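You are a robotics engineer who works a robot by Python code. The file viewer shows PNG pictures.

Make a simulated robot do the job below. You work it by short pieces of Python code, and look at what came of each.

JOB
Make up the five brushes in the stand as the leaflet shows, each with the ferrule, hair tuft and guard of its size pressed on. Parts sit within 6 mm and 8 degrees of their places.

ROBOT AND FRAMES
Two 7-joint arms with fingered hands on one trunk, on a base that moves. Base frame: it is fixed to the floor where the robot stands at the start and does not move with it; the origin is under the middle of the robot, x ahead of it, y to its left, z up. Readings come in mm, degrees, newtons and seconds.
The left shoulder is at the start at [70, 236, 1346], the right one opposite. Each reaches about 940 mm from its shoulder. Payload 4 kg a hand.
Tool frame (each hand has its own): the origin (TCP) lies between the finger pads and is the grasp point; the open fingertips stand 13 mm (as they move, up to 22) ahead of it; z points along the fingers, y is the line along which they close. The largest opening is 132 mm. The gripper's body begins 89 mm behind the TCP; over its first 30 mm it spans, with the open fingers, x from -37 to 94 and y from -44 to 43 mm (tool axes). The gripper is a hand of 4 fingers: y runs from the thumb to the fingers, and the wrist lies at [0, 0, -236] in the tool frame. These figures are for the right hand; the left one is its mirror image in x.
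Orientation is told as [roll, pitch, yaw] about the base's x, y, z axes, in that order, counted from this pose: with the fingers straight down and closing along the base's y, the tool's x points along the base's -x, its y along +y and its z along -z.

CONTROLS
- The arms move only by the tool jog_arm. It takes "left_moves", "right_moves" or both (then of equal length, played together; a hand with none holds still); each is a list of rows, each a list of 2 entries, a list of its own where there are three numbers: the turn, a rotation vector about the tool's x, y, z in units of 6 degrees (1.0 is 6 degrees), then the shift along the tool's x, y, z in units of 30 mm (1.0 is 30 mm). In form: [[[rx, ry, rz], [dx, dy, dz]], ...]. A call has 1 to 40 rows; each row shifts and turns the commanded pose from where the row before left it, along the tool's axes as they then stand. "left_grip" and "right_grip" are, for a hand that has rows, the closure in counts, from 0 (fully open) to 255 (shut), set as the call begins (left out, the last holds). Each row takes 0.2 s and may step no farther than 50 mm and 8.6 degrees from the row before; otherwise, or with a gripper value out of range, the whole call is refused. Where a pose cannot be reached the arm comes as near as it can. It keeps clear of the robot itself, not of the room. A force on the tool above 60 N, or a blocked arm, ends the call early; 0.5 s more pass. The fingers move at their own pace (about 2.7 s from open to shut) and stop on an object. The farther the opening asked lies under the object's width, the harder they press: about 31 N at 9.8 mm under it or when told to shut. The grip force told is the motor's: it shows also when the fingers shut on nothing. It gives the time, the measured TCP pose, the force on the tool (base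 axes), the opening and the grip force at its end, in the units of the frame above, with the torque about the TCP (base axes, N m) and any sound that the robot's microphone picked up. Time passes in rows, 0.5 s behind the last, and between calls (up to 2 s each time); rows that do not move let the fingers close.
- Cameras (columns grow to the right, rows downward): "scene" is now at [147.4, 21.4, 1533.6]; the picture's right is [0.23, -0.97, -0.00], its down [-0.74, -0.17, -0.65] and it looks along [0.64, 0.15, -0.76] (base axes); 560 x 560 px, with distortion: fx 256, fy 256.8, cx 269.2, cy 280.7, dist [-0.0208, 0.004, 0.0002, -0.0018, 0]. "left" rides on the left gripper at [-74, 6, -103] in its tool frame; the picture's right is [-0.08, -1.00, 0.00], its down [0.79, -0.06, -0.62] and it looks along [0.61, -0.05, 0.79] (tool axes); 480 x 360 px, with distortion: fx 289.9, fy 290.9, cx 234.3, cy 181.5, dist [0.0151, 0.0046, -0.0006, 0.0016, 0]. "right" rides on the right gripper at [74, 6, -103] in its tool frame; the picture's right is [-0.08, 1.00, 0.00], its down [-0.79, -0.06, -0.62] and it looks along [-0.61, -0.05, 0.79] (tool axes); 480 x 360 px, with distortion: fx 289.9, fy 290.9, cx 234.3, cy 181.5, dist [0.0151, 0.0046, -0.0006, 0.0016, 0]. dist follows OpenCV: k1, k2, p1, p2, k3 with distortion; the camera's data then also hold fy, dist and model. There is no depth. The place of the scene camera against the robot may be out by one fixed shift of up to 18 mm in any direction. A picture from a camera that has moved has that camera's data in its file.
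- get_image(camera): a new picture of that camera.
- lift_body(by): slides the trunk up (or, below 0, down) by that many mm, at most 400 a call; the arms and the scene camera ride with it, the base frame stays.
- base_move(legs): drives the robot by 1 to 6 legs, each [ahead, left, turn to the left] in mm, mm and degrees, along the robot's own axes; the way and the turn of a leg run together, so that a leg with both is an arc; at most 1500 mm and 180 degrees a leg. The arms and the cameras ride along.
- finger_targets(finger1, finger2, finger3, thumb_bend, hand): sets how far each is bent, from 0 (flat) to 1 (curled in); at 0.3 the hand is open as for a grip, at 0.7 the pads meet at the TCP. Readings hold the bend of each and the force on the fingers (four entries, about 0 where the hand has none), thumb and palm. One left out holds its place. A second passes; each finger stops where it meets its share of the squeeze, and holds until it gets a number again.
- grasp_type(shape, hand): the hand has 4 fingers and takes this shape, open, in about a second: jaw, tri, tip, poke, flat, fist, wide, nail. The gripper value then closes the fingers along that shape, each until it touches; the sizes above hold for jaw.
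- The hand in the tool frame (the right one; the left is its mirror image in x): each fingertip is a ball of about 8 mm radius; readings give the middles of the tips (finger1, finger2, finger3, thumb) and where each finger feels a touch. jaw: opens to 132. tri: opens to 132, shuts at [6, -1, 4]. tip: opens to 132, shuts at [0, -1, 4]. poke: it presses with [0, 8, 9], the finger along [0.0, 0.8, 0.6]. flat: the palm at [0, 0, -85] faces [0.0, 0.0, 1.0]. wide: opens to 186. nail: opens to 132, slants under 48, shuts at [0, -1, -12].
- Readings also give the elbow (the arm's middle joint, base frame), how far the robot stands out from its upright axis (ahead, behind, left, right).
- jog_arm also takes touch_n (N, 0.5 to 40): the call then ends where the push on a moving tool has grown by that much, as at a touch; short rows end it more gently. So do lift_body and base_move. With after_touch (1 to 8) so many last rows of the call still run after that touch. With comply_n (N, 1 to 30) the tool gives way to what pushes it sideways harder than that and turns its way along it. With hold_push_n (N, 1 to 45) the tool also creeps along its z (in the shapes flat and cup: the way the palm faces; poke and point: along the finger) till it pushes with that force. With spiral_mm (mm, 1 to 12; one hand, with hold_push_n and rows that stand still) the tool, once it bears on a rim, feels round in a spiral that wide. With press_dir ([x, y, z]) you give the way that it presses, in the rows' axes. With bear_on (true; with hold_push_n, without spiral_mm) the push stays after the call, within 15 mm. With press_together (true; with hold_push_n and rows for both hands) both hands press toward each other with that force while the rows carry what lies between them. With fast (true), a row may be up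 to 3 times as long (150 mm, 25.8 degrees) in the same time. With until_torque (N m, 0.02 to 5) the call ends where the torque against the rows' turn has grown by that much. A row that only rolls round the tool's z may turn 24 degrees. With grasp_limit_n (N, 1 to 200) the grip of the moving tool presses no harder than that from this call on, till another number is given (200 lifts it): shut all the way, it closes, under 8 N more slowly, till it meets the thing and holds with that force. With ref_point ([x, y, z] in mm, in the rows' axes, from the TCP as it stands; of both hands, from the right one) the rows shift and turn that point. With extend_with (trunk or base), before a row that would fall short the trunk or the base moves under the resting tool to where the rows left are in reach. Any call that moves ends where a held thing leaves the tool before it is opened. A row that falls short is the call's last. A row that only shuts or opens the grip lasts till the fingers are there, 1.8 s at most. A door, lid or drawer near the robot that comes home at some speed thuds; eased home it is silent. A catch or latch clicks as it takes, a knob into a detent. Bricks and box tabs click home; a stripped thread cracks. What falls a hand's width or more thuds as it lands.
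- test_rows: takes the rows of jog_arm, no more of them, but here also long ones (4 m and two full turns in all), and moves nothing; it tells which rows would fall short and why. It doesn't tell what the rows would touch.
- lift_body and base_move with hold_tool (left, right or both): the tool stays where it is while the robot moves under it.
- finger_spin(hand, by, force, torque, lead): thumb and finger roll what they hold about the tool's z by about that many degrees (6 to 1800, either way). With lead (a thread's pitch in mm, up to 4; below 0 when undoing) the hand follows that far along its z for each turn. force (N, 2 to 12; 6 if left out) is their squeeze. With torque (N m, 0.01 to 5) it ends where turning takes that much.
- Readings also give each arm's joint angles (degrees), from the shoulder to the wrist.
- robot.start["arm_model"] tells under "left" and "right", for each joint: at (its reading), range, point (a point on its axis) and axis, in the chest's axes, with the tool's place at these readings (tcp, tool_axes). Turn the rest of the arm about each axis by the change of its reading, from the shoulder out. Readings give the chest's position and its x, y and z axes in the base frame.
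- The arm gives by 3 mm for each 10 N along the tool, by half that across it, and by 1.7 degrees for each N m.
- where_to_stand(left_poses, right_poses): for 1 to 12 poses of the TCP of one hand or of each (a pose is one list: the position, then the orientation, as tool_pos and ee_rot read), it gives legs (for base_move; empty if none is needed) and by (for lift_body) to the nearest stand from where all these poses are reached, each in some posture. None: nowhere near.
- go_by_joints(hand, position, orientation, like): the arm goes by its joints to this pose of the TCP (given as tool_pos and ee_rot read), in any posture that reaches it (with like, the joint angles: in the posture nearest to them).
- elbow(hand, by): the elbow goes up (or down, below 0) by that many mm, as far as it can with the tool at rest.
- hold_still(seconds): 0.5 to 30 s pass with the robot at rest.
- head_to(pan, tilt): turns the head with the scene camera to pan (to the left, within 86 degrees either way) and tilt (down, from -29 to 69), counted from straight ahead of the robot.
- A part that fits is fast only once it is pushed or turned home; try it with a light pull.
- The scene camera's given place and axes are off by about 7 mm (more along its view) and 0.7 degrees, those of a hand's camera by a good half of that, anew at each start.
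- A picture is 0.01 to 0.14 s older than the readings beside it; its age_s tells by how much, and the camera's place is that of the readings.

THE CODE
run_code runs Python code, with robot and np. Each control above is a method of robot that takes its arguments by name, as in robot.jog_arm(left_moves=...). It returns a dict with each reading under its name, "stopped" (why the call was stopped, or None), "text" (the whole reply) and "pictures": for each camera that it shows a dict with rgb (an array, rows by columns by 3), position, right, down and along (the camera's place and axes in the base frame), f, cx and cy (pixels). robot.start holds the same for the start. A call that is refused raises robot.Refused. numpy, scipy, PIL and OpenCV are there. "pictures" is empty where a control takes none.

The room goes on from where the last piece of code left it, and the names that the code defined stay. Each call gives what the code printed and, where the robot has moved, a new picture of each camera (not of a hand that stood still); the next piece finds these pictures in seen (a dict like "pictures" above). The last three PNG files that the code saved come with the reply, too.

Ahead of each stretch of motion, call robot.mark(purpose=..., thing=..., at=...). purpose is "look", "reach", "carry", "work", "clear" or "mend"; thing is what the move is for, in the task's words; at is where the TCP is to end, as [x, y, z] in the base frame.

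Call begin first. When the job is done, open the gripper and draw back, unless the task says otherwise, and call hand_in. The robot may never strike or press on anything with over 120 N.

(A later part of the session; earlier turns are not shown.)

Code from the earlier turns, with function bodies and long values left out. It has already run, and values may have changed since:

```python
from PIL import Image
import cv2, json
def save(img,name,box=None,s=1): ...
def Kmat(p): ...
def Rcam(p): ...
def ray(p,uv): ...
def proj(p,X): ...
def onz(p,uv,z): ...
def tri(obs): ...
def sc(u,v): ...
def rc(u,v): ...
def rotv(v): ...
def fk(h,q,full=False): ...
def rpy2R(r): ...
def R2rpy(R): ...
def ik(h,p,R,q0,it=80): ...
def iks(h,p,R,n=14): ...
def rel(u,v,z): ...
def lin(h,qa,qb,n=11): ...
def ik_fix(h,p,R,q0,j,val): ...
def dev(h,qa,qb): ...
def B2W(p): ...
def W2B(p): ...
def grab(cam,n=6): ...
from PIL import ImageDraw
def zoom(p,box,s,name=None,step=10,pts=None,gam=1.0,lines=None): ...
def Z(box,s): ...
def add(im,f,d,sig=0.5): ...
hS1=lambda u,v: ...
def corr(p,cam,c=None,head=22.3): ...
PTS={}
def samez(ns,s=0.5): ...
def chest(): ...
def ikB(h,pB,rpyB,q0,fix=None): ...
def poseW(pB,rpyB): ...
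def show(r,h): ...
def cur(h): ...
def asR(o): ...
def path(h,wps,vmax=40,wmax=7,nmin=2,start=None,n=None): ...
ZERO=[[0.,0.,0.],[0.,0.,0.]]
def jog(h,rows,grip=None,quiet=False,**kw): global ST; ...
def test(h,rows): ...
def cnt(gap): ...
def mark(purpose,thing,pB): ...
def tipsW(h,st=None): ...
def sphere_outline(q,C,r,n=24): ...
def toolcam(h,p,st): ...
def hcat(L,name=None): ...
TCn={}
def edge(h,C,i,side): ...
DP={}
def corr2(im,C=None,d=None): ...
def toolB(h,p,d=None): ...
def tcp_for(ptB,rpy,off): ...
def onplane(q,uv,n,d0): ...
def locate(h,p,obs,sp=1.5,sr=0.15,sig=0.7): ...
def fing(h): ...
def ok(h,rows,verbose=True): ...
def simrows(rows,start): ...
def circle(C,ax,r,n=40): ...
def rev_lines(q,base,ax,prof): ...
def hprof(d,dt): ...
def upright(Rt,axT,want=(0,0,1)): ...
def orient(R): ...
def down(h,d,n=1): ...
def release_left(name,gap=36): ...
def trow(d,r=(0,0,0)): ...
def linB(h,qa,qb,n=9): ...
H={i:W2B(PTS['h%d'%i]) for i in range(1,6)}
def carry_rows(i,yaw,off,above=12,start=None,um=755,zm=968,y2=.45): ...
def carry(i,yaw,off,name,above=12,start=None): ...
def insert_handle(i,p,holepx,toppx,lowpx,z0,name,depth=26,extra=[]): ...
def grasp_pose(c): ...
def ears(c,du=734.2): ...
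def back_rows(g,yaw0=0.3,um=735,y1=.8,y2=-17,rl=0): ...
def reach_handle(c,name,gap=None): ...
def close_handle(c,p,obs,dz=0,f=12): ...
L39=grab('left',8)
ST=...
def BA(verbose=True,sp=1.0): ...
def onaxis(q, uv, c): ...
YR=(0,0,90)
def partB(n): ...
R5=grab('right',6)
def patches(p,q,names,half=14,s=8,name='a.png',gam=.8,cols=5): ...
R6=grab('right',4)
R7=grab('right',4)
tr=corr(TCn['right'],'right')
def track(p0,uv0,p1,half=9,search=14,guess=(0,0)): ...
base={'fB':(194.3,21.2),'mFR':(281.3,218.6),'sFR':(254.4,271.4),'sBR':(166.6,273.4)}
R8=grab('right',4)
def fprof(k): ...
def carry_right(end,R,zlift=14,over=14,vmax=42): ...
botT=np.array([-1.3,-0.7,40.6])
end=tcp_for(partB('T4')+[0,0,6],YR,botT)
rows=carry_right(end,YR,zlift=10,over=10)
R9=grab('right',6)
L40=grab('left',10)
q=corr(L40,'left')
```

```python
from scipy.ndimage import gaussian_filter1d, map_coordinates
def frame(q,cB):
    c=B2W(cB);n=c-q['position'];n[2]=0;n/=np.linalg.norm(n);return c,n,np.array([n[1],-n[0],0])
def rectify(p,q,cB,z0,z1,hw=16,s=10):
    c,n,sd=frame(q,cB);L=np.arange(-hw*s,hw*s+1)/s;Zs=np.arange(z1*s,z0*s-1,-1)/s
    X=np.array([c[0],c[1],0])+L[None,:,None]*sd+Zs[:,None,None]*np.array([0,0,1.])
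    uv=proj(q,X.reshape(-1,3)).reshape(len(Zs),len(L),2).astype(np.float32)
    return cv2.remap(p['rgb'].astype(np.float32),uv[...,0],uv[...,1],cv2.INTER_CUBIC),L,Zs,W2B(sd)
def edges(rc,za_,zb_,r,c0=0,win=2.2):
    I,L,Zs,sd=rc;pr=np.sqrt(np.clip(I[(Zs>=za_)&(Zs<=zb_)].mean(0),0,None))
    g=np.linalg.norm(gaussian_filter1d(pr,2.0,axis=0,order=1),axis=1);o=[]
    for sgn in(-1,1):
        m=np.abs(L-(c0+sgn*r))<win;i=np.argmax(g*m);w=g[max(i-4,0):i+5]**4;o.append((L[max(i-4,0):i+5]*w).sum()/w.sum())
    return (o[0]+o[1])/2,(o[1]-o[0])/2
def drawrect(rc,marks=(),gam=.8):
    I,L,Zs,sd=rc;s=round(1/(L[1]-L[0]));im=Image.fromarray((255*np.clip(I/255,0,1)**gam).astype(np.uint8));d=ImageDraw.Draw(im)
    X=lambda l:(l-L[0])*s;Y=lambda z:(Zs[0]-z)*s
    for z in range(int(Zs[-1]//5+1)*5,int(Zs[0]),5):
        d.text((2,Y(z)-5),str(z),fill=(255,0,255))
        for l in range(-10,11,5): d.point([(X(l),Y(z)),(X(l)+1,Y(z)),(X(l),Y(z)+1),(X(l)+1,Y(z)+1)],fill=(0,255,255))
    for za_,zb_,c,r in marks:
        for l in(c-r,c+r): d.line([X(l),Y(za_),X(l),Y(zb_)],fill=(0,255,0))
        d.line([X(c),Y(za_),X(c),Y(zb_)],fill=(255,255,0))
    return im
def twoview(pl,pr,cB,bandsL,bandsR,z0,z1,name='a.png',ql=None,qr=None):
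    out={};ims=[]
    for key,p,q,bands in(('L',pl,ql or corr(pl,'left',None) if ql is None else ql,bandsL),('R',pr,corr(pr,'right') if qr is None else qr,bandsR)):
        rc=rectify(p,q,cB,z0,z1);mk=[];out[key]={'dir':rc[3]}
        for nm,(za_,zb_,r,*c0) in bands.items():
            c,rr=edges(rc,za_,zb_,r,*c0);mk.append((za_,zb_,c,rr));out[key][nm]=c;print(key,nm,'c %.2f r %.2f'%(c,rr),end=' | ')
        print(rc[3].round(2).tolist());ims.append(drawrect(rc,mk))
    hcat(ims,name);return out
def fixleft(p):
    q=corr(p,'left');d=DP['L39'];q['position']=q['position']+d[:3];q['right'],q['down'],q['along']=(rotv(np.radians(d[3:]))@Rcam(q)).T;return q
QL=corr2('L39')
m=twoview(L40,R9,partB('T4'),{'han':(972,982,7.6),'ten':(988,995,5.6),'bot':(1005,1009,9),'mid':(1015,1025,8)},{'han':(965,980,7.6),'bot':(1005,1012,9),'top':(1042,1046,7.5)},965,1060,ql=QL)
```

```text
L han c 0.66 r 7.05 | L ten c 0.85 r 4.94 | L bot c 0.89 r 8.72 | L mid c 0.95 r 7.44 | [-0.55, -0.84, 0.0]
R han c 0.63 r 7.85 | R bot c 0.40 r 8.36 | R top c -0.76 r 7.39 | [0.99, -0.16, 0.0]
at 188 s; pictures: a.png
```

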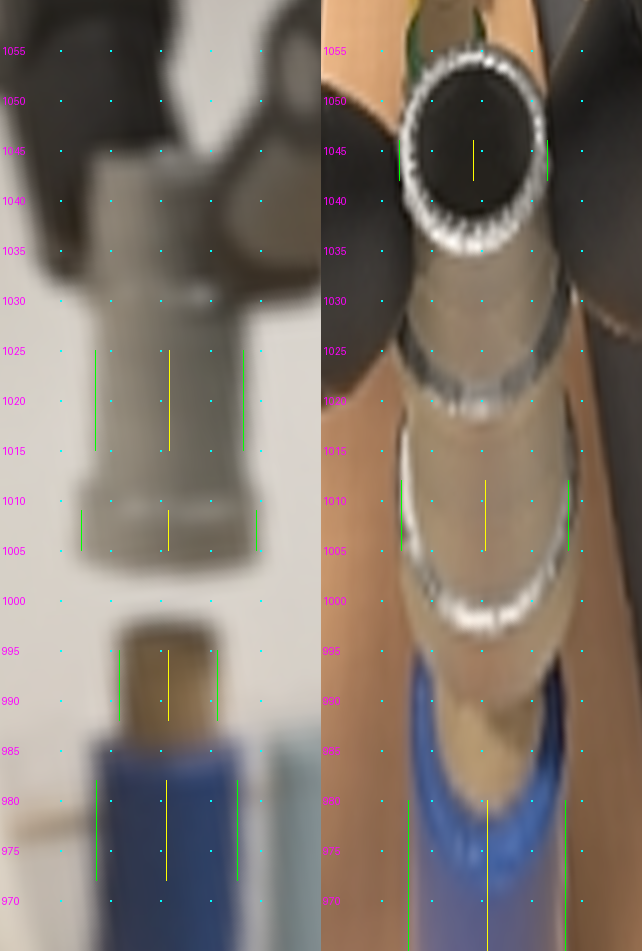

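```python
def heard(): return [l for l in ST['text'].split('\n') if l.startswith('heard')]
mark("work","ferrule on the blue handle",cur('right')[0]-[0,0,19])
jog('right',down('right',20,8),touch_n=3);fing('right');print(heard())
R10=grab('right',4);L41=grab('left',8)
m=twoview(L41,R10,partB('T4'),{'han':(968,978,7.6),'mid':(1003,1010,8)},{'han':(960,970,7.6),'top':(1026,1030,7.5)},955,1050,ql=QL)
```

```text
right t 189.8 stop None B [ 622.3 -291.2 1024.2] [-0.2 -0.1 90.2] F [-0.6 -0.5  1.5] T [0.02, 0.02, 0.0] gap 12.8 gf 2.5 q [105.5, 18.0, -110.5, 112.4, -70.1, 7.6, 2.7]
ff [0.0, 2.9, 0.0, 0.0, 2.9, 0.0] tips [[22.9, 95.7, -5.4], [0.3, 15.1, 5.2], [-23.1, 95.4, -6.5], [0.0, -14.0, 4.2]] touch [None, [-2.1, 9.9, 4.5], None, [-1.8, -6.9, 3.3]] bend [0.07, 0.66, 0.07, 0.67]
[]
L han c 0.70 r 7.00 | L mid c 0.45 r 7.45 | [-0.55, -0.84, 0.0]
R han c -0.54 r 7.94 | R top c -0.92 r 7.47 | [0.99, -0.16, 0.0]
at 190 s; pictures: scene, right, a.png
```

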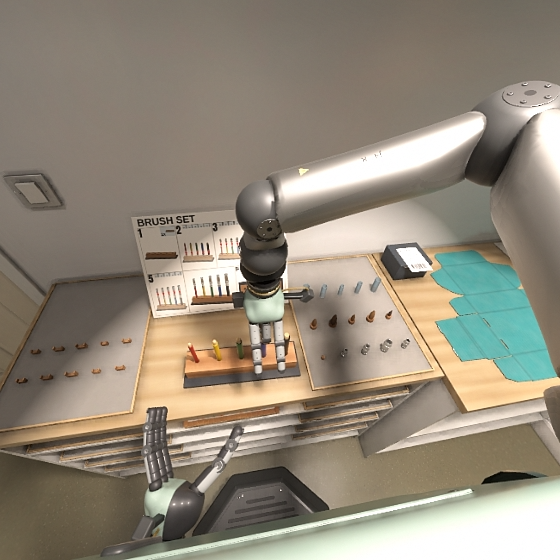

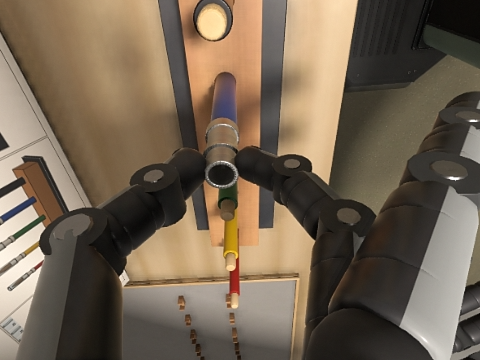

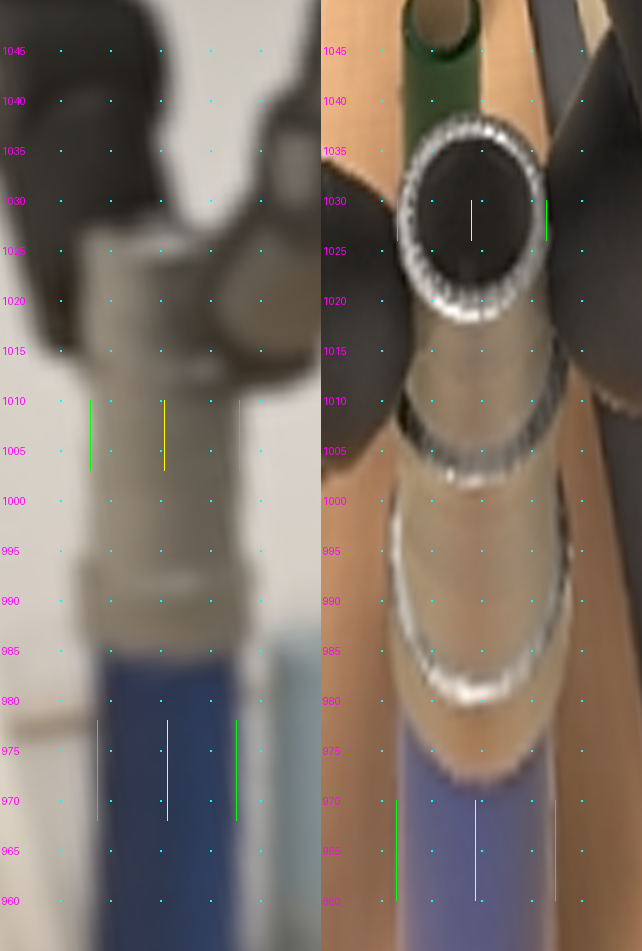

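```python
jog('right',[ZERO]*3,grip=255,grasp_limit_n=30);fing('right')
jog('right',down('right',8,6),touch_n=14);fing('right');print(heard())
R11=grab('right',4);L42=grab('left',8)
m=twoview(L42,R11,partB('T4'),{'han':(968,978,7.6),'mid':(1003,1010,8)},{'han':(960,970,7.6),'top':(1026,1030,7.5)},955,1050,ql=QL)
```

```text
right t 190.9 stop None B [ 622.2 -291.3 1023.9] [-0.2 -0.1 90.2] F [-0.1 -1.   1.2] T [0.0, 0.0, 0.0] gap 12.6 gf 14.0 q [105.5, 18.0, -110.5, 112.4, -70.1, 7.6, 2.7]
ff [0.1, 10.6, 0.0, 0.0, 10.0, 0.0] tips [[22.9, 87.7, -1.0], [0.1, 13.7, 3.8], [-23.0, 87.5, -0.9], [-0.4, -13.0, 2.7]] touch [None, [-1.7, 8.5, 4.2], None, [-3.3, -7.2, 2.8]] bend [0.16, 0.67, 0.16, 0.67]
right t 193.0 stop stopped in row 6 (right hand): the held thing left the tool; the commanded pose is now the measured one B [ 623.1 -292.2 1022.5] [-0.2  0.  90.1] F [-1.3 -2.6  2.7] T [-0.02, -0.0, 0.0] gap 1.1 gf 29.8 q [105.1, 18.2, -110.7, 112.2, -70.0, 7.2, 2.4]
ff [0.0, 0.0, 0.1, 0.1, 0.0, 0.1] tips [[22.7, 100.1, -9.7], [0.0, -0.3, 1.5], [-23.1, 100.1, -9.5], [-0.3, -10.2, 3.0]] touch None bend [0.03, 0.74, 0.03, 0.69]
['heard: snap']
L han c -0.04 r 9.92 | L mid c 0.48 r 6.79 | [-0.55, -0.84, 0.0]
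R han c -0.97 r 7.19 | R top c -1.75 r 7.40 | [0.99, -0.15, 0.0]
at 193 s; pictures: scene, right, a.png
```

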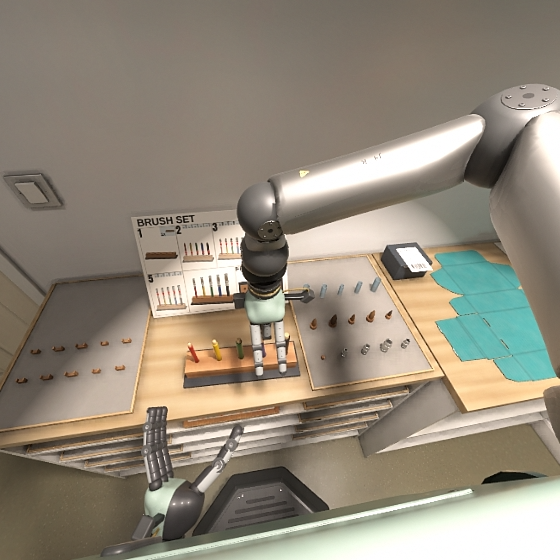

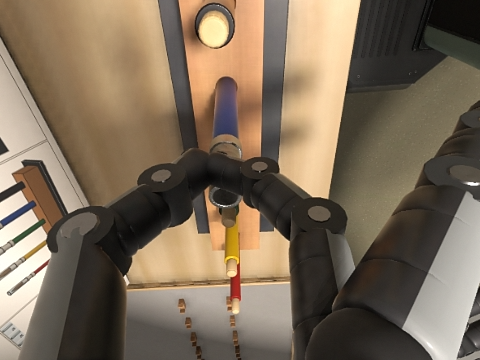

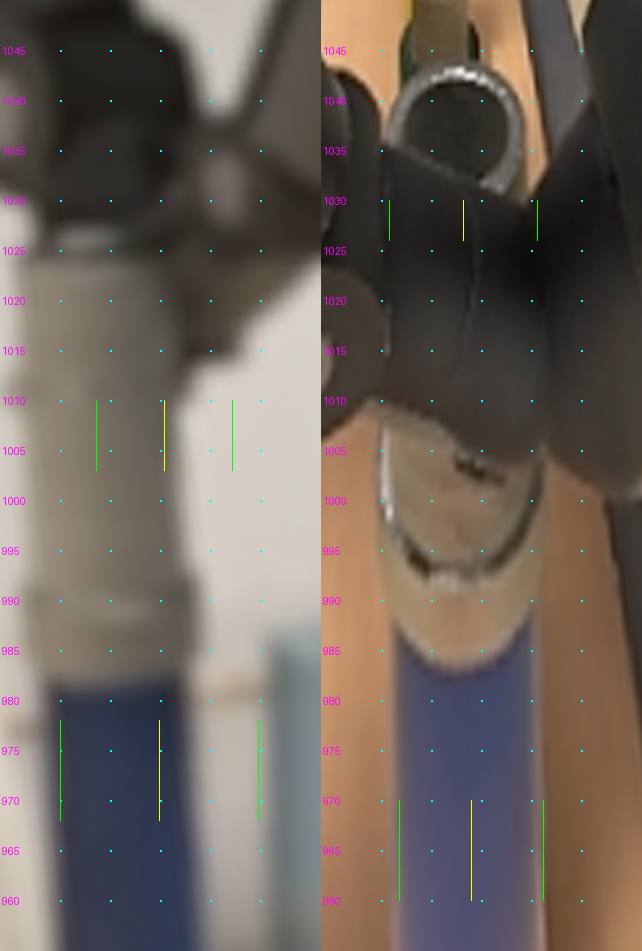

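```python
mark("clear","ferrule on the blue handle",cur('right')[0])
jog('right',[ZERO]*4,grip=cnt(32),grasp_limit_n=10);fing('right');print(heard())
R12=grab('right',4);L43=grab('left',8)
m=twoview(L43,R12,partB('T4'),{'han0':(915,925,7.6),'han':(968,978,7.6,-3),'mid':(1000,1008,8,-4)},{'han':(960,970,7.6),'top':(1026,1030,7.5)},900,1040,ql=QL)
zoom(L43,(120,90,360,230),5,'b.png',gam=.8,pts=proj(QL,[PTS['T%d'%i] for i in H]))
```

```text
right t 195.1 stop None B [ 626.6 -292.  1026.8] [-0.3 -0.2 89.8] F [ 9.4 -3.2 14.7] T [0.03, 0.23, 0.01] gap 31.7 gf 0.1 q [105.4, 18.3, -110.4, 112.0, -70.2, 7.6, 2.2]
ff [0.1, 20.6, 0.0, 0.0, 0.1, 0.0] tips [[22.6, 97.6, -8.1], [0.0, 23.2, 5.5], [-22.6, 97.8, -8.9], [0.1, -24.8, 4.1]] touch [None, [-3.8, 23.6, 11.6], None, None] bend [0.05, 0.61, 0.05, 0.6]
[]
L han0 c 0.95 r 6.95 | L han c -1.95 r 6.15 | L mid c -4.44 r 6.28 | [-0.55, -0.84, 0.0]
R han c 0.07 r 5.50 | R top c 0.13 r 9.85 | [1.0, -0.1, 0.0]
at 196 s; pictures: scene, right, a.png, b.png
```

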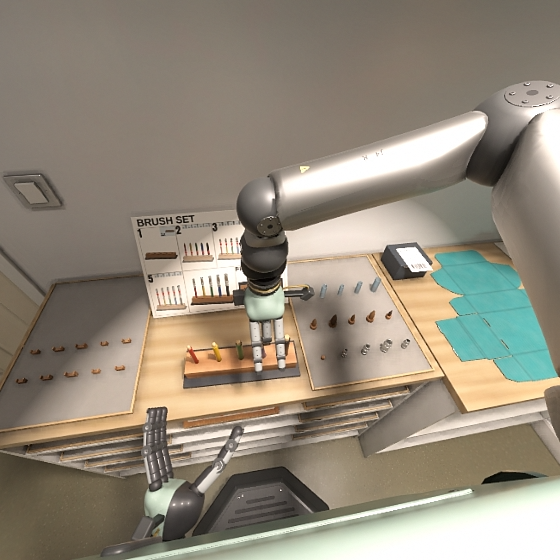

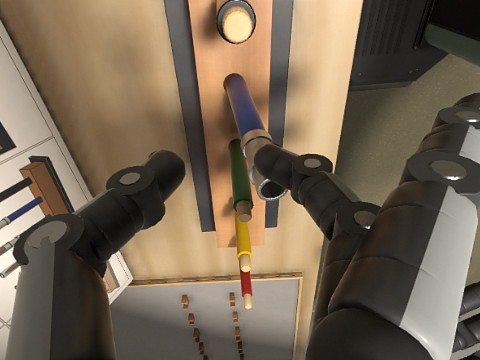

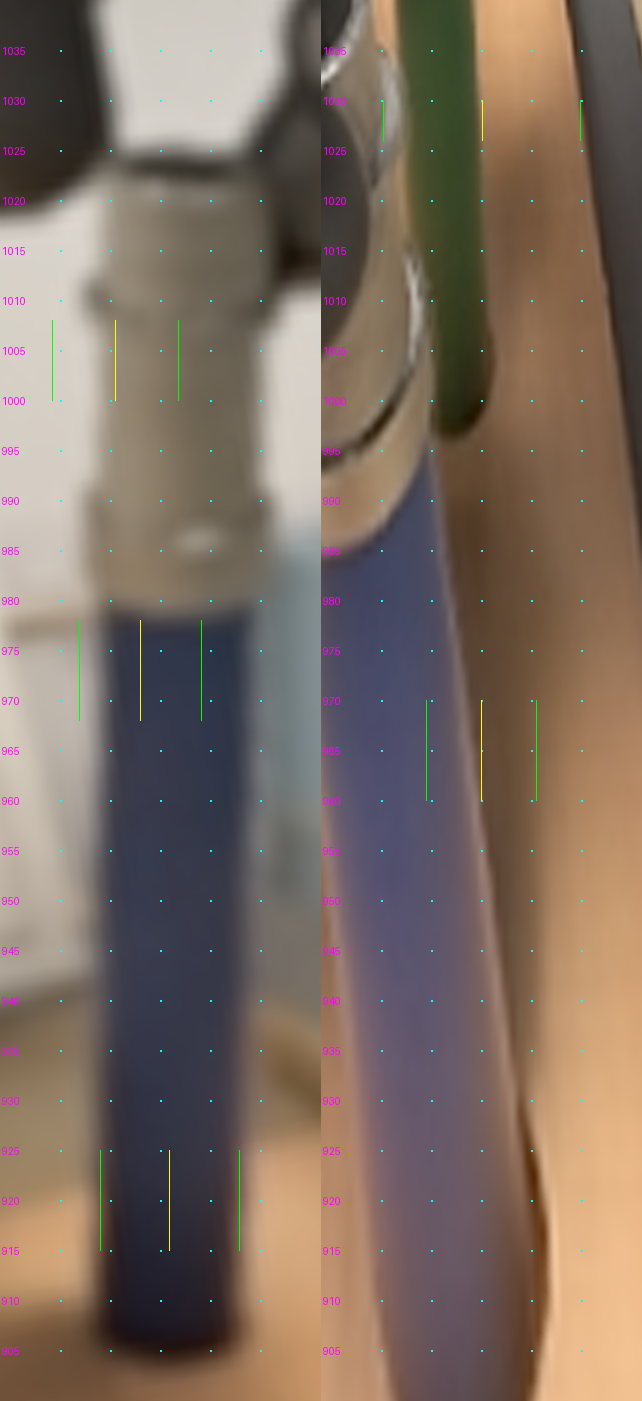

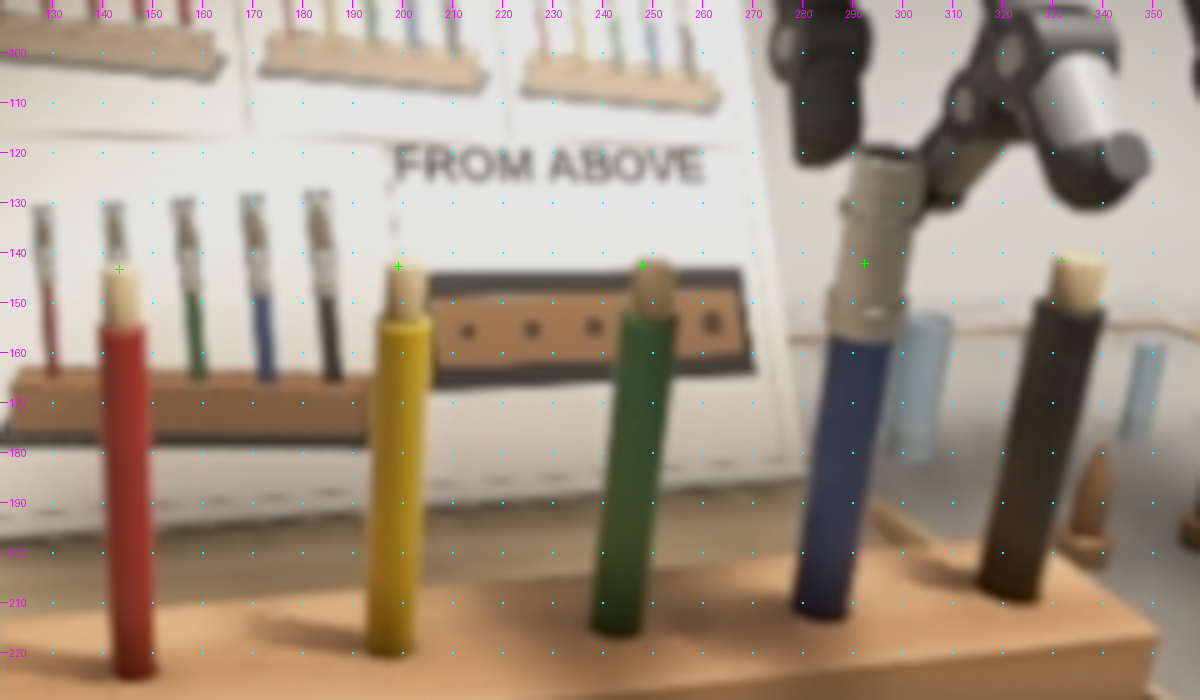

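```python
p,R=cur('right')
mark("mend","blue brush",p+[3,-5,28])
def rowsB(h,ds):
    p,R=cur(h);return [[[0.,0.,0.],[float(x) for x in R.T@np.array(d,float)/30]] for d in ds]
jog('right',rowsB('right',[(1.5,-0.7,1.5),(1.5,-0.8,2),(1,-1,2),(0.5,-1.5,2),(0,-1.5,3),(0,-1,5),(0,0,8),(0,0,6)]));fing('right');print(heard())
R13=grab('right',4);L44=grab('left',8)
zoom(L44,(100,90,370,300),5,'b.png',gam=.8,pts=proj(QL,[PTS['T%d'%i] for i in H]+[PTS[n] for n in('sFL','sFR','mFL','mFR','sBL')]))
```

```text
right t 197.8 stop None B [ 626.6 -299.3 1052.3] [-0.1 -0.1 90.1] F [ 1.1 -0.3 -0.1] T [0.0, 0.0, 0.02] gap 32.1 gf 0.1 q [110.3, 19.0, -111.6, 113.3, -69.0, 11.8, 2.4]
ff [0.0, 0.1, 0.0, 0.1, 0.1, 0.0] tips [[22.6, 97.6, -8.1], [-0.4, 24.1, 4.5], [-22.6, 97.8, -8.9], [0.1, -24.8, 4.1]] touch None bend [0.05, 0.6, 0.05, 0.6]
[]
at 198 s; pictures: scene, right, b.png
```

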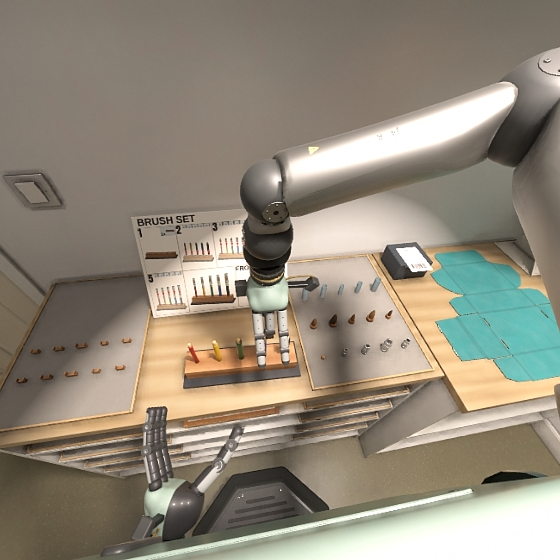

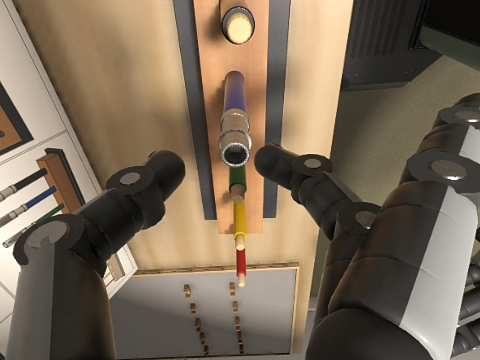

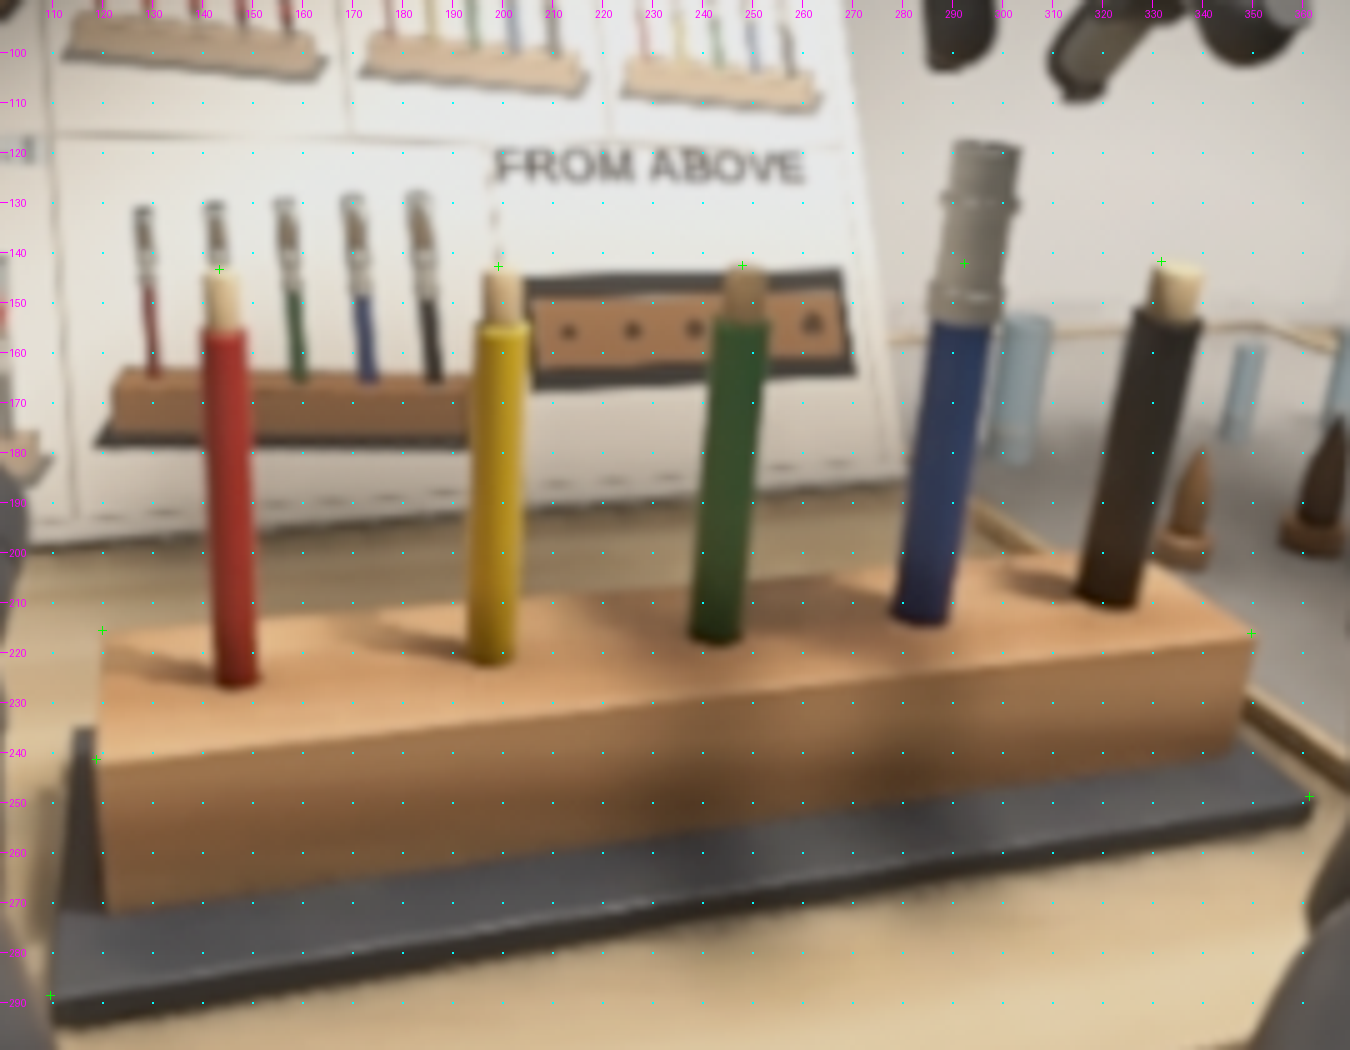

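```python
REF={'p':L39,'pts':{'sFL':Z((100,130),5)(97,559),'sFR':Z((100,130),5)(1252,433),'mFL':Z((100,130),5)(50,797),'lf1':(215.,122.),'lf2':(245.,122.),'lf3':(120.,100.),'tA':(337.,196.),'lf4':(40.,35.),'box':(385.,150.)}}
def leftcam(p,verbose=False):
    # pose of the resting left camera: reference pose, turned by the shift of fixed background features
    sh=[]
    for n in('lf1','lf2','lf3','lf4','box'):
        uv,sc_=track(L39,REF['pts'][n],p,half=10,search=5)
        if sc_>0.9: sh.append(uv-np.array(REF['pts'][n]))
    s=np.median(sh,0) if sh else np.zeros(2)
    if verbose: print('bg shift',s.round(2).tolist(),len(sh))
    q=dict(QL);q['cx']=QL['cx']+s[0];q['cy']=QL['cy']+s[1];return q
for X in(L41,L44): 
    q=leftcam(X,True);print([(n,(track(L39,REF['pts'][n],X,half=8,search=5)[0]-REF['pts'][n]).round(2).tolist()) for n in('sFL','sFR','mFL')])
hcat([drawrect(rectify(X,leftcam(X),partB('T4'),965,1035)) for X in(L39,L41,L44)],'a.png')
q=corr(R13,'right')
zoom(R13,(200,0,280,180),6,'b.png',gam=.8,pts=proj(q,[PTS['T5'],PTS['h4'],PTS['T4']+[0,0,29.3]]))
```

```text
bg shift [0.32, -0.1] 5
[('sFL', [0.27, 0.01]), ('sFR', [-0.7, 2.42]), ('mFL', [0.32, 0.09])]
bg shift [0.22, 0.06] 5
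[('sFL', [0.18, 0.96]), ('sFR', [0.5, 2.13]), ('mFL', [0.38, 1.27])]
at 198 s; pictures: a.png, b.png
```

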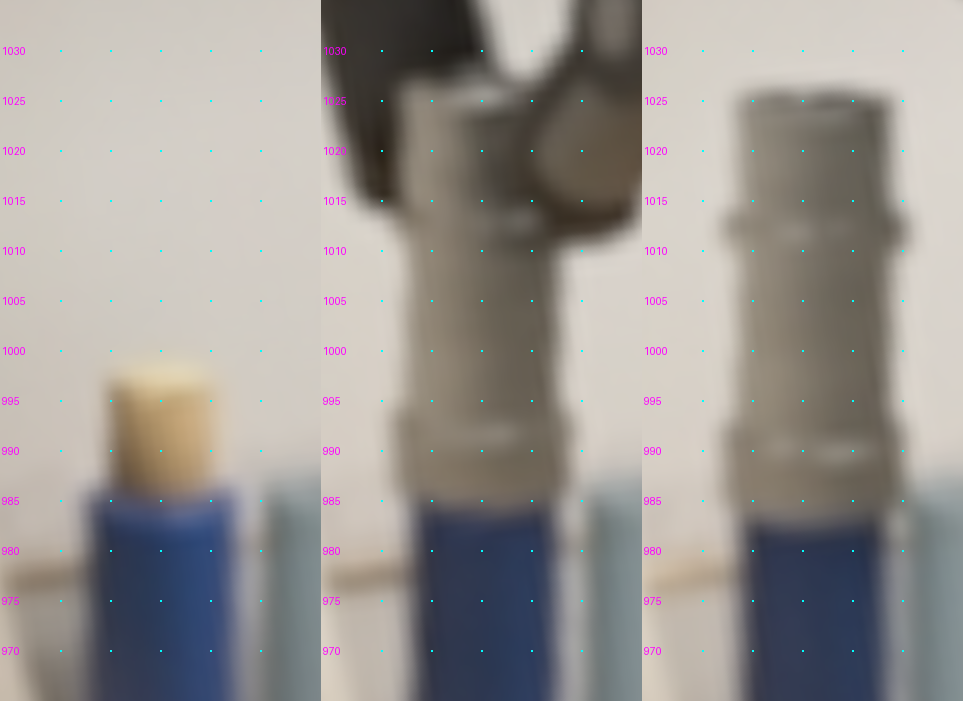

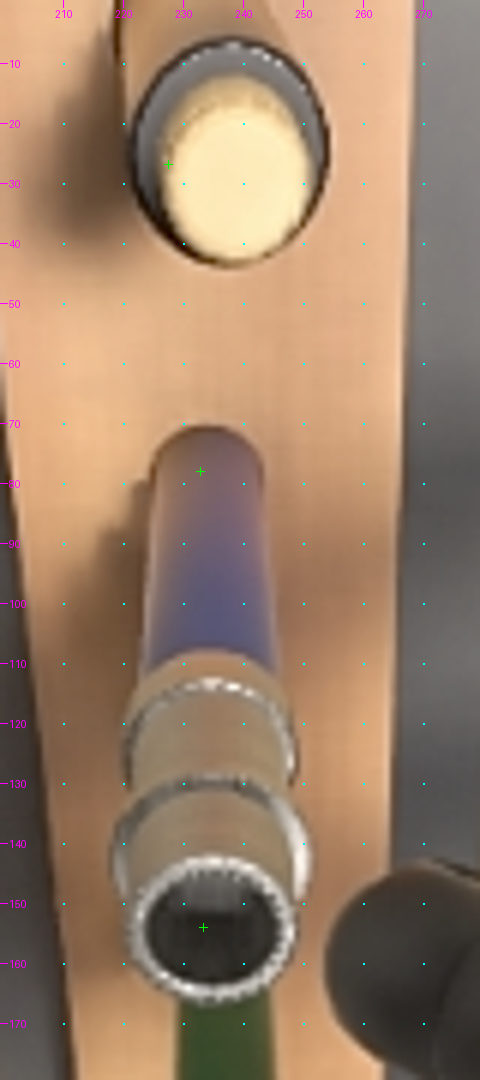

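```python
tr=corr(TCn['right'],'right')
def est_tool(h,p):
    a,Ra=toolB(h,p);b,Rb_=cur(h);return (a+b)/2,Ra
pt,Rt=est_tool('right',R13);print(pt,toolB('right',R13)[0])
top=onplane(tr,(235,154.2),(0,0,1),pt[2]-1025.7);print(top,pt+Rt@top)
FT=pt+Rt@top
g=tcp_for(FT,YR,(0.2,0.3,-0.7))
mark("work","light pull on the blue brush's ferrule",g)
jog('right',path('right',[(g+[0,0,10],YR,1.2),(g,YR,1.5)],start=(pt,Rt)));fing('right')
R14=grab('right',4);L45=grab('left',8);ql=leftcam(L45,True)
pt,Rt=est_tool('right',R14)
tb=[B2W(pt+Rt@np.array(ST['right_fingertips'][i])) for i in(1,3)]
zoom(L45,(265,95,335,160),12,'a.png',gam=.7,step=5,lines=[sphere_outline(ql,c,8) for c in tb],pts=proj(ql,B2W(FT)))
zoom(R14,(150,100,290,200),7,'b.png',gam=.8,pts=proj(tr,[(0.2,0.3,-0.7)]));print(pt)
```

```text
[ 627.2 -298.6 1051.5] [ 627.9 -297.9 1050.7]
[-8.9  6.6 25.8] [ 620.7 -289.7 1025.7]
right t 199.1 stop None B [ 619.7 -289.5 1023.6] [-0.1  0.  90.1] F [ 0.3 -0.5  0.8] T [0.0, 0.0, 0.0] gap 32.1 gf 0.2 q [107.9, 16.9, -113.6, 112.9, -66.7, 8.7, 3.9]
ff [0.0, 0.0, 0.0, 0.0, 0.0, 0.1] tips [[22.6, 97.6, -8.1], [-0.4, 24.1, 4.5], [-22.6, 97.8, -8.9], [0.1, -24.8, 4.1]] touch None bend [0.05, 0.6, 0.05, 0.6]
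bg shift [0.38, -0.04] 5
[ 620.5 -289.2 1023. ]
at 199 s; pictures: scene, right, a.png, b.png
```

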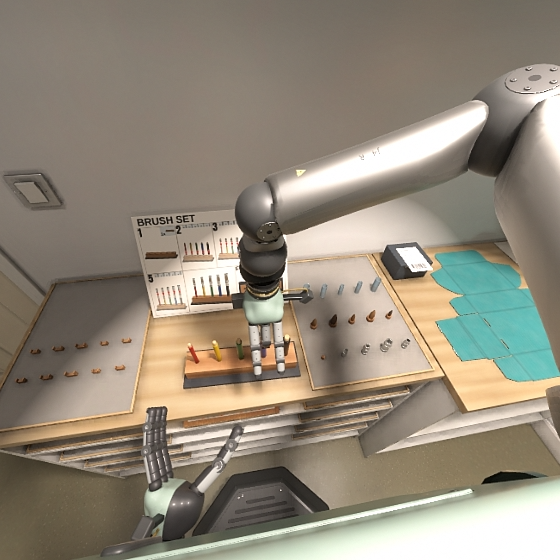

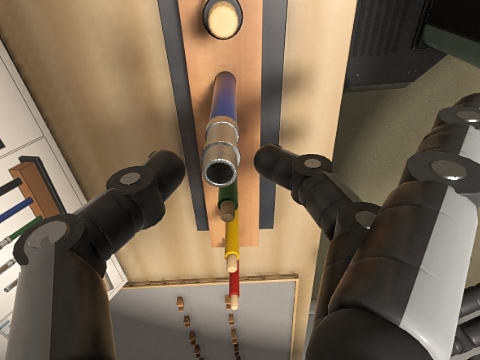

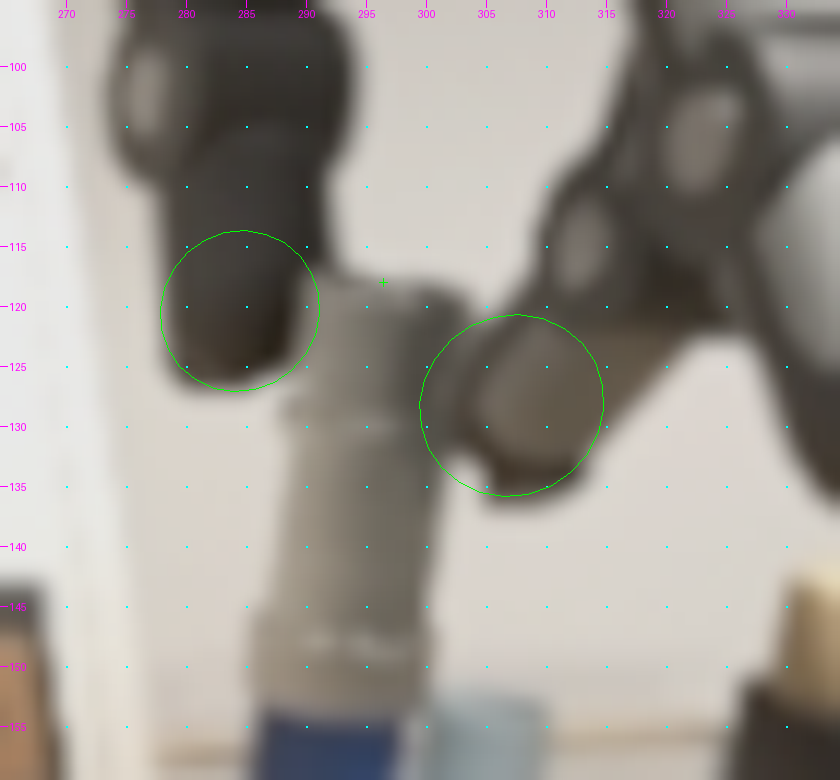

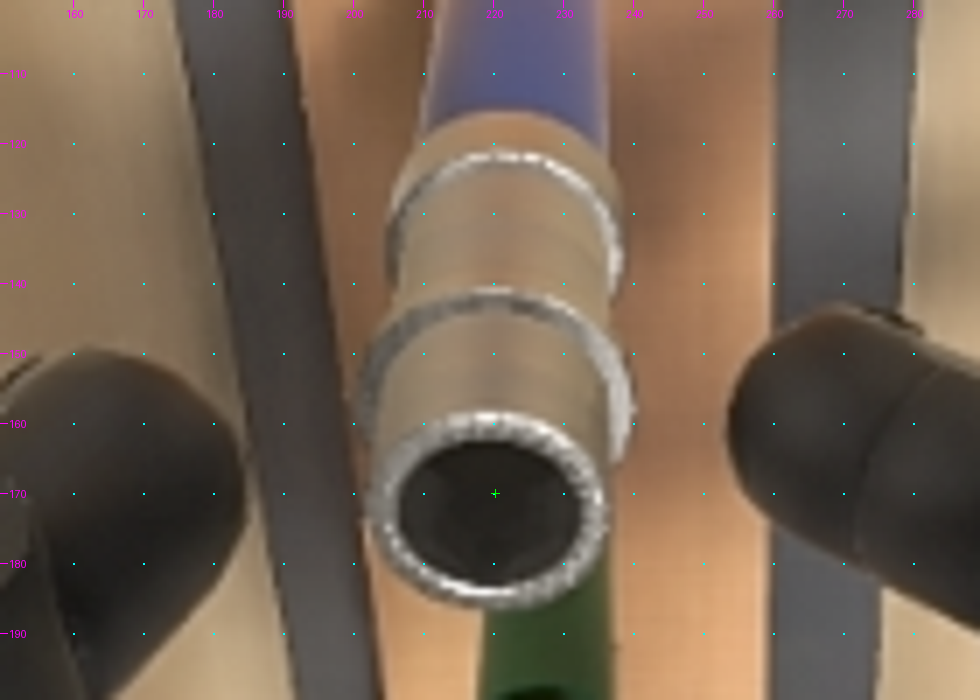

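```python
jog('right',down('right',-1.5,1)+[ZERO]*4,grip=255,grasp_limit_n=12);fing('right')
R15=grab('right',4);L46=grab('left',6)
jog('right',down('right',-5,4),touch_n=4);fing('right');print(heard())
R16=grab('right',4);L47=grab('left',6)
hcat([drawrect(rectify(X,leftcam(X),partB('T4'),965,1040)) for X in(L46,L47)],'a.png')
hcat([zoom(x,(175,100,265,200),6,gam=.8,pts=proj(tr,[(0.2,0.3,-0.7)])) for x in(R14,R15,R16)],'b.png')
```

```text
right t 200.6 stop None B [ 621.1 -289.1 1025.4] [-0.1 -0.1 90.1] F [ 0.3 -0.2 -0.2] T [0.0, 0.03, 0.03] gap 12.2 gf 12.0 q [108.1, 16.9, -113.4, 112.9, -66.9, 9.0, 3.9]
ff [0.1, 9.4, 0.0, 0.1, 9.5, 0.1] tips [[23.0, 95.4, -6.2], [-0.6, 12.7, 4.5], [-22.9, 94.5, -6.0], [-0.2, -15.5, 2.5]] touch [None, [0.4, 7.4, 5.6], None, [1.7, -8.2, 3.3]] bend [0.08, 0.68, 0.08, 0.66]
right t 201.7 stop None B [ 619.6 -289.2 1030.2] [-0.1 -0.1 90.1] F [ 0.5  0.5 -0.1] T [0.02, 0.01, 0.01] gap 12.2 gf 11.7 q [108.5, 17.2, -113.1, 113.3, -67.2, 9.4, 4.1]
ff [0.2, 10.3, 0.0, 0.0, 10.2, 0.0] tips [[23.4, 80.5, 2.3], [-0.6, 12.7, 4.5], [-23.8, 79.0, 3.5], [-0.2, -15.5, 2.5]] touch [None, [-0.2, 7.3, 5.2], None, [1.1, -8.1, 2.7]] bend [0.24, 0.68, 0.24, 0.66]
[]
at 202 s; pictures: scene, right, a.png, b.png
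```

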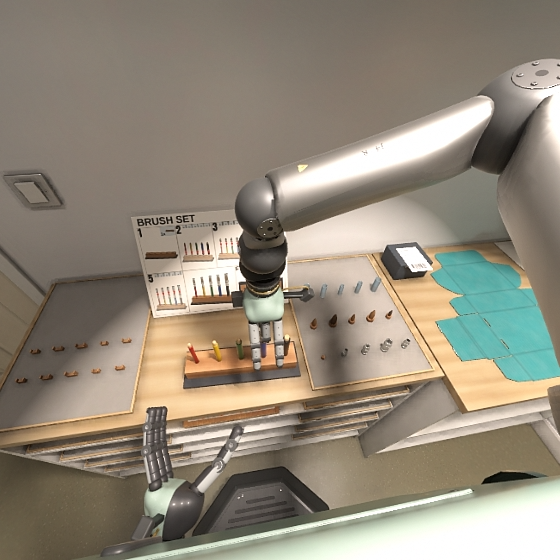

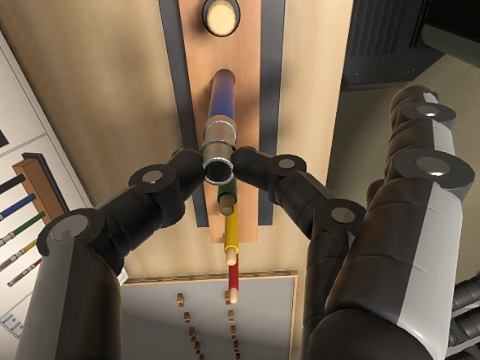

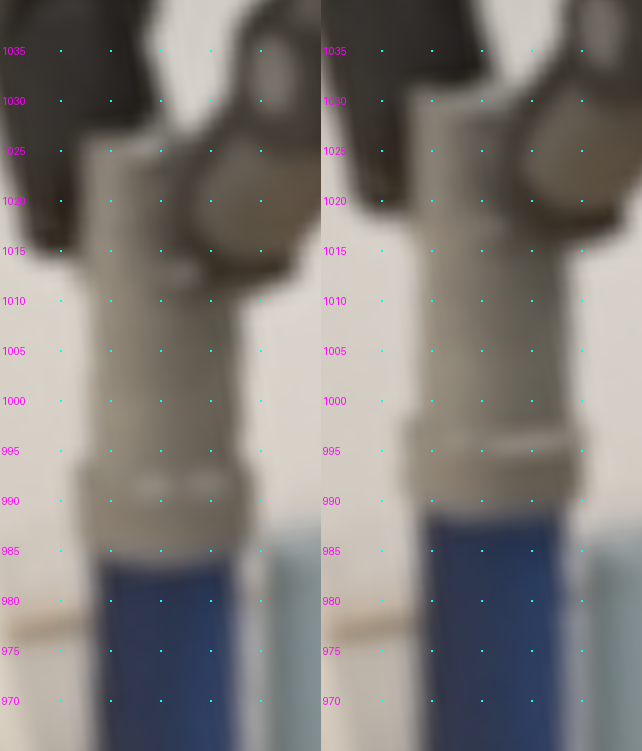

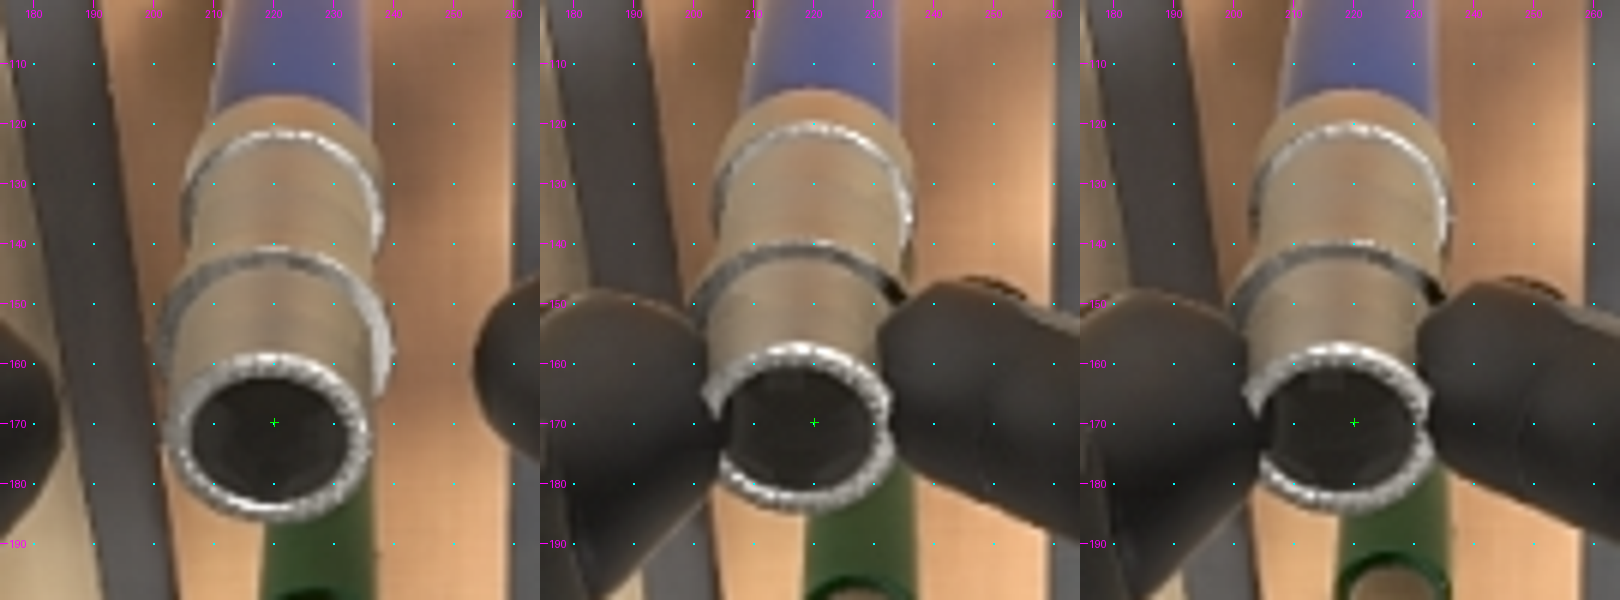

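```python
def to_tray(g,rise=22,ztr=None,vmax=44):
    p,R=cur('right');d=g-p;zt=ztr or p[2]+rise
    v_edge=-400
    s=np.clip((v_edge-p[1])/d[1],0.15,0.8)
    w=[(np.r_[p[:2],p[2]+rise*0.85],R,1.5),(np.r_[(p+d*s)[:2],zt],YR),(np.r_[(p+d*(s+(1-s)*0.85))[:2],g[2]+max(50,0.45*(zt-g[2]))],YR),(g+[0,0,24],YR,1.2),(g,YR,2.0)]
    return path('right',w,vmax=vmax)
def ring(q,cB,r): return proj(q,circle(B2W(cB),(0,0,1),r))
def ringpatches(p,q,items,half=24,s=8,name='a.png',gam=.8):
    ims=[]
    for n,cB,r in items:
        u,v=proj(q,B2W(cB))[0]
        if not(0<u<480 and 0<v<360): continue
        b=(int(round(u))-half,int(round(v))-half,int(round(u))+half,int(round(v))+half)
        im=zoom(p,b,s,gam=gam,step=5,pts=[(u,v)],lines=[ring(q,cB,r)] if r else None);ImageDraw.Draw(im).text((im.width//2,im.height-14),n,fill=(255,255,0));ims.append(im);print(n,round(u,1),round(v,1),end='; ')
    print();return hcat(ims,name)
FS={'fB':1,'fE':2,'fC':3,'fA':4,'fD':5};RN=[0,4.7,5.5,6.4,7.5,8.3]
def fer_grasp(n): return tcp_for(partB(n),YR,(0.0,-0.3,-1.0))
mark("clear","ferrule on the blue handle",cur('right')[0]+[0,0,18])
jog('right',down('right',4.5,3),touch_n=3)
jog('right',[ZERO]*3,grip=cnt(28))
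g=fer_grasp('fB');rows=to_tray(g)
print([pp.round().tolist() for pp,RR in simrows(rows,cur('right'))])
if ok('right',rows):
    mark("reach","ferrule for the red brush",g);jog('right',rows);fing('right')
R17=grab('right',6);q=corr(R17,'right')
ringpatches(R17,q,[(n,partB(n),RN[FS[n]]) for n in('fB','fC')]+[('tB',partB('tB'),0),('mFR',partB('mFR'),0)],half=22,s=7)
```

```text
right t 202.7 stop None B [ 620.4 -290.3 1025.4] [-0.1  0.  90.1] F [-0.6  0.3  0.3] T [0.01, 0.01, -0.03] gap 12.2 gf 12.1 q [108.0, 17.0, -113.3, 113.0, -67.0, 8.9, 3.9]
right t 204.6 stop None B [ 620.5 -290.4 1025.6] [-0.1 -0.1 90. ] F [-0.4  0.2 -0.2] T [0.02, -0.01, -0.02] gap 27.6 gf 0.0 q [108.1, 17.0, -113.3, 113.0, -67.0, 8.9, 4.0]
[[621.0, -290.0, 1029.0], [621.0, -290.0, 1039.0], [620.0, -292.0, 1045.0], [619.0, -321.0, 1046.0], [616.0, -369.0, 1047.0], [614.0, -408.0, 1047.0], [612.0, -440.0, 1031.0], [610.0, -470.0, 1001.0], [609.0, -492.0, 970.0], [608.0, -508.0, 937.0], [607.0, -512.0, 914.0], [607.0, -512.0, 901.0], [607.0, -512.0, 896.0], [607.0, -512.0, 896.0]]
right t 207.9 stop None B [ 607.9 -513.   894.6] [-0.1 -0.1 90. ] F [-0.4 -0.6  0.4] T [0.02, 0.0, -0.03] gap 27.6 gf 0.0 q [93.3, 50.2, -123.2, 114.2, -60.7, -10.2, -29.7]
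ff [0.1, 0.0, 0.0, 0.1, 0.0, 0.0] tips [[23.1, 102.1, -11.7], [0.1, 21.4, 5.2], [-22.6, 102.1, -11.2], [-0.5, -23.8, 3.8]] touch None bend [0.02, 0.62, 0.02, 0.61]
fB 219.9 170.7; fC 197.8 24.4; mFR 287.1 279.9;
at 208 s; pictures: scene, right, a.png
```

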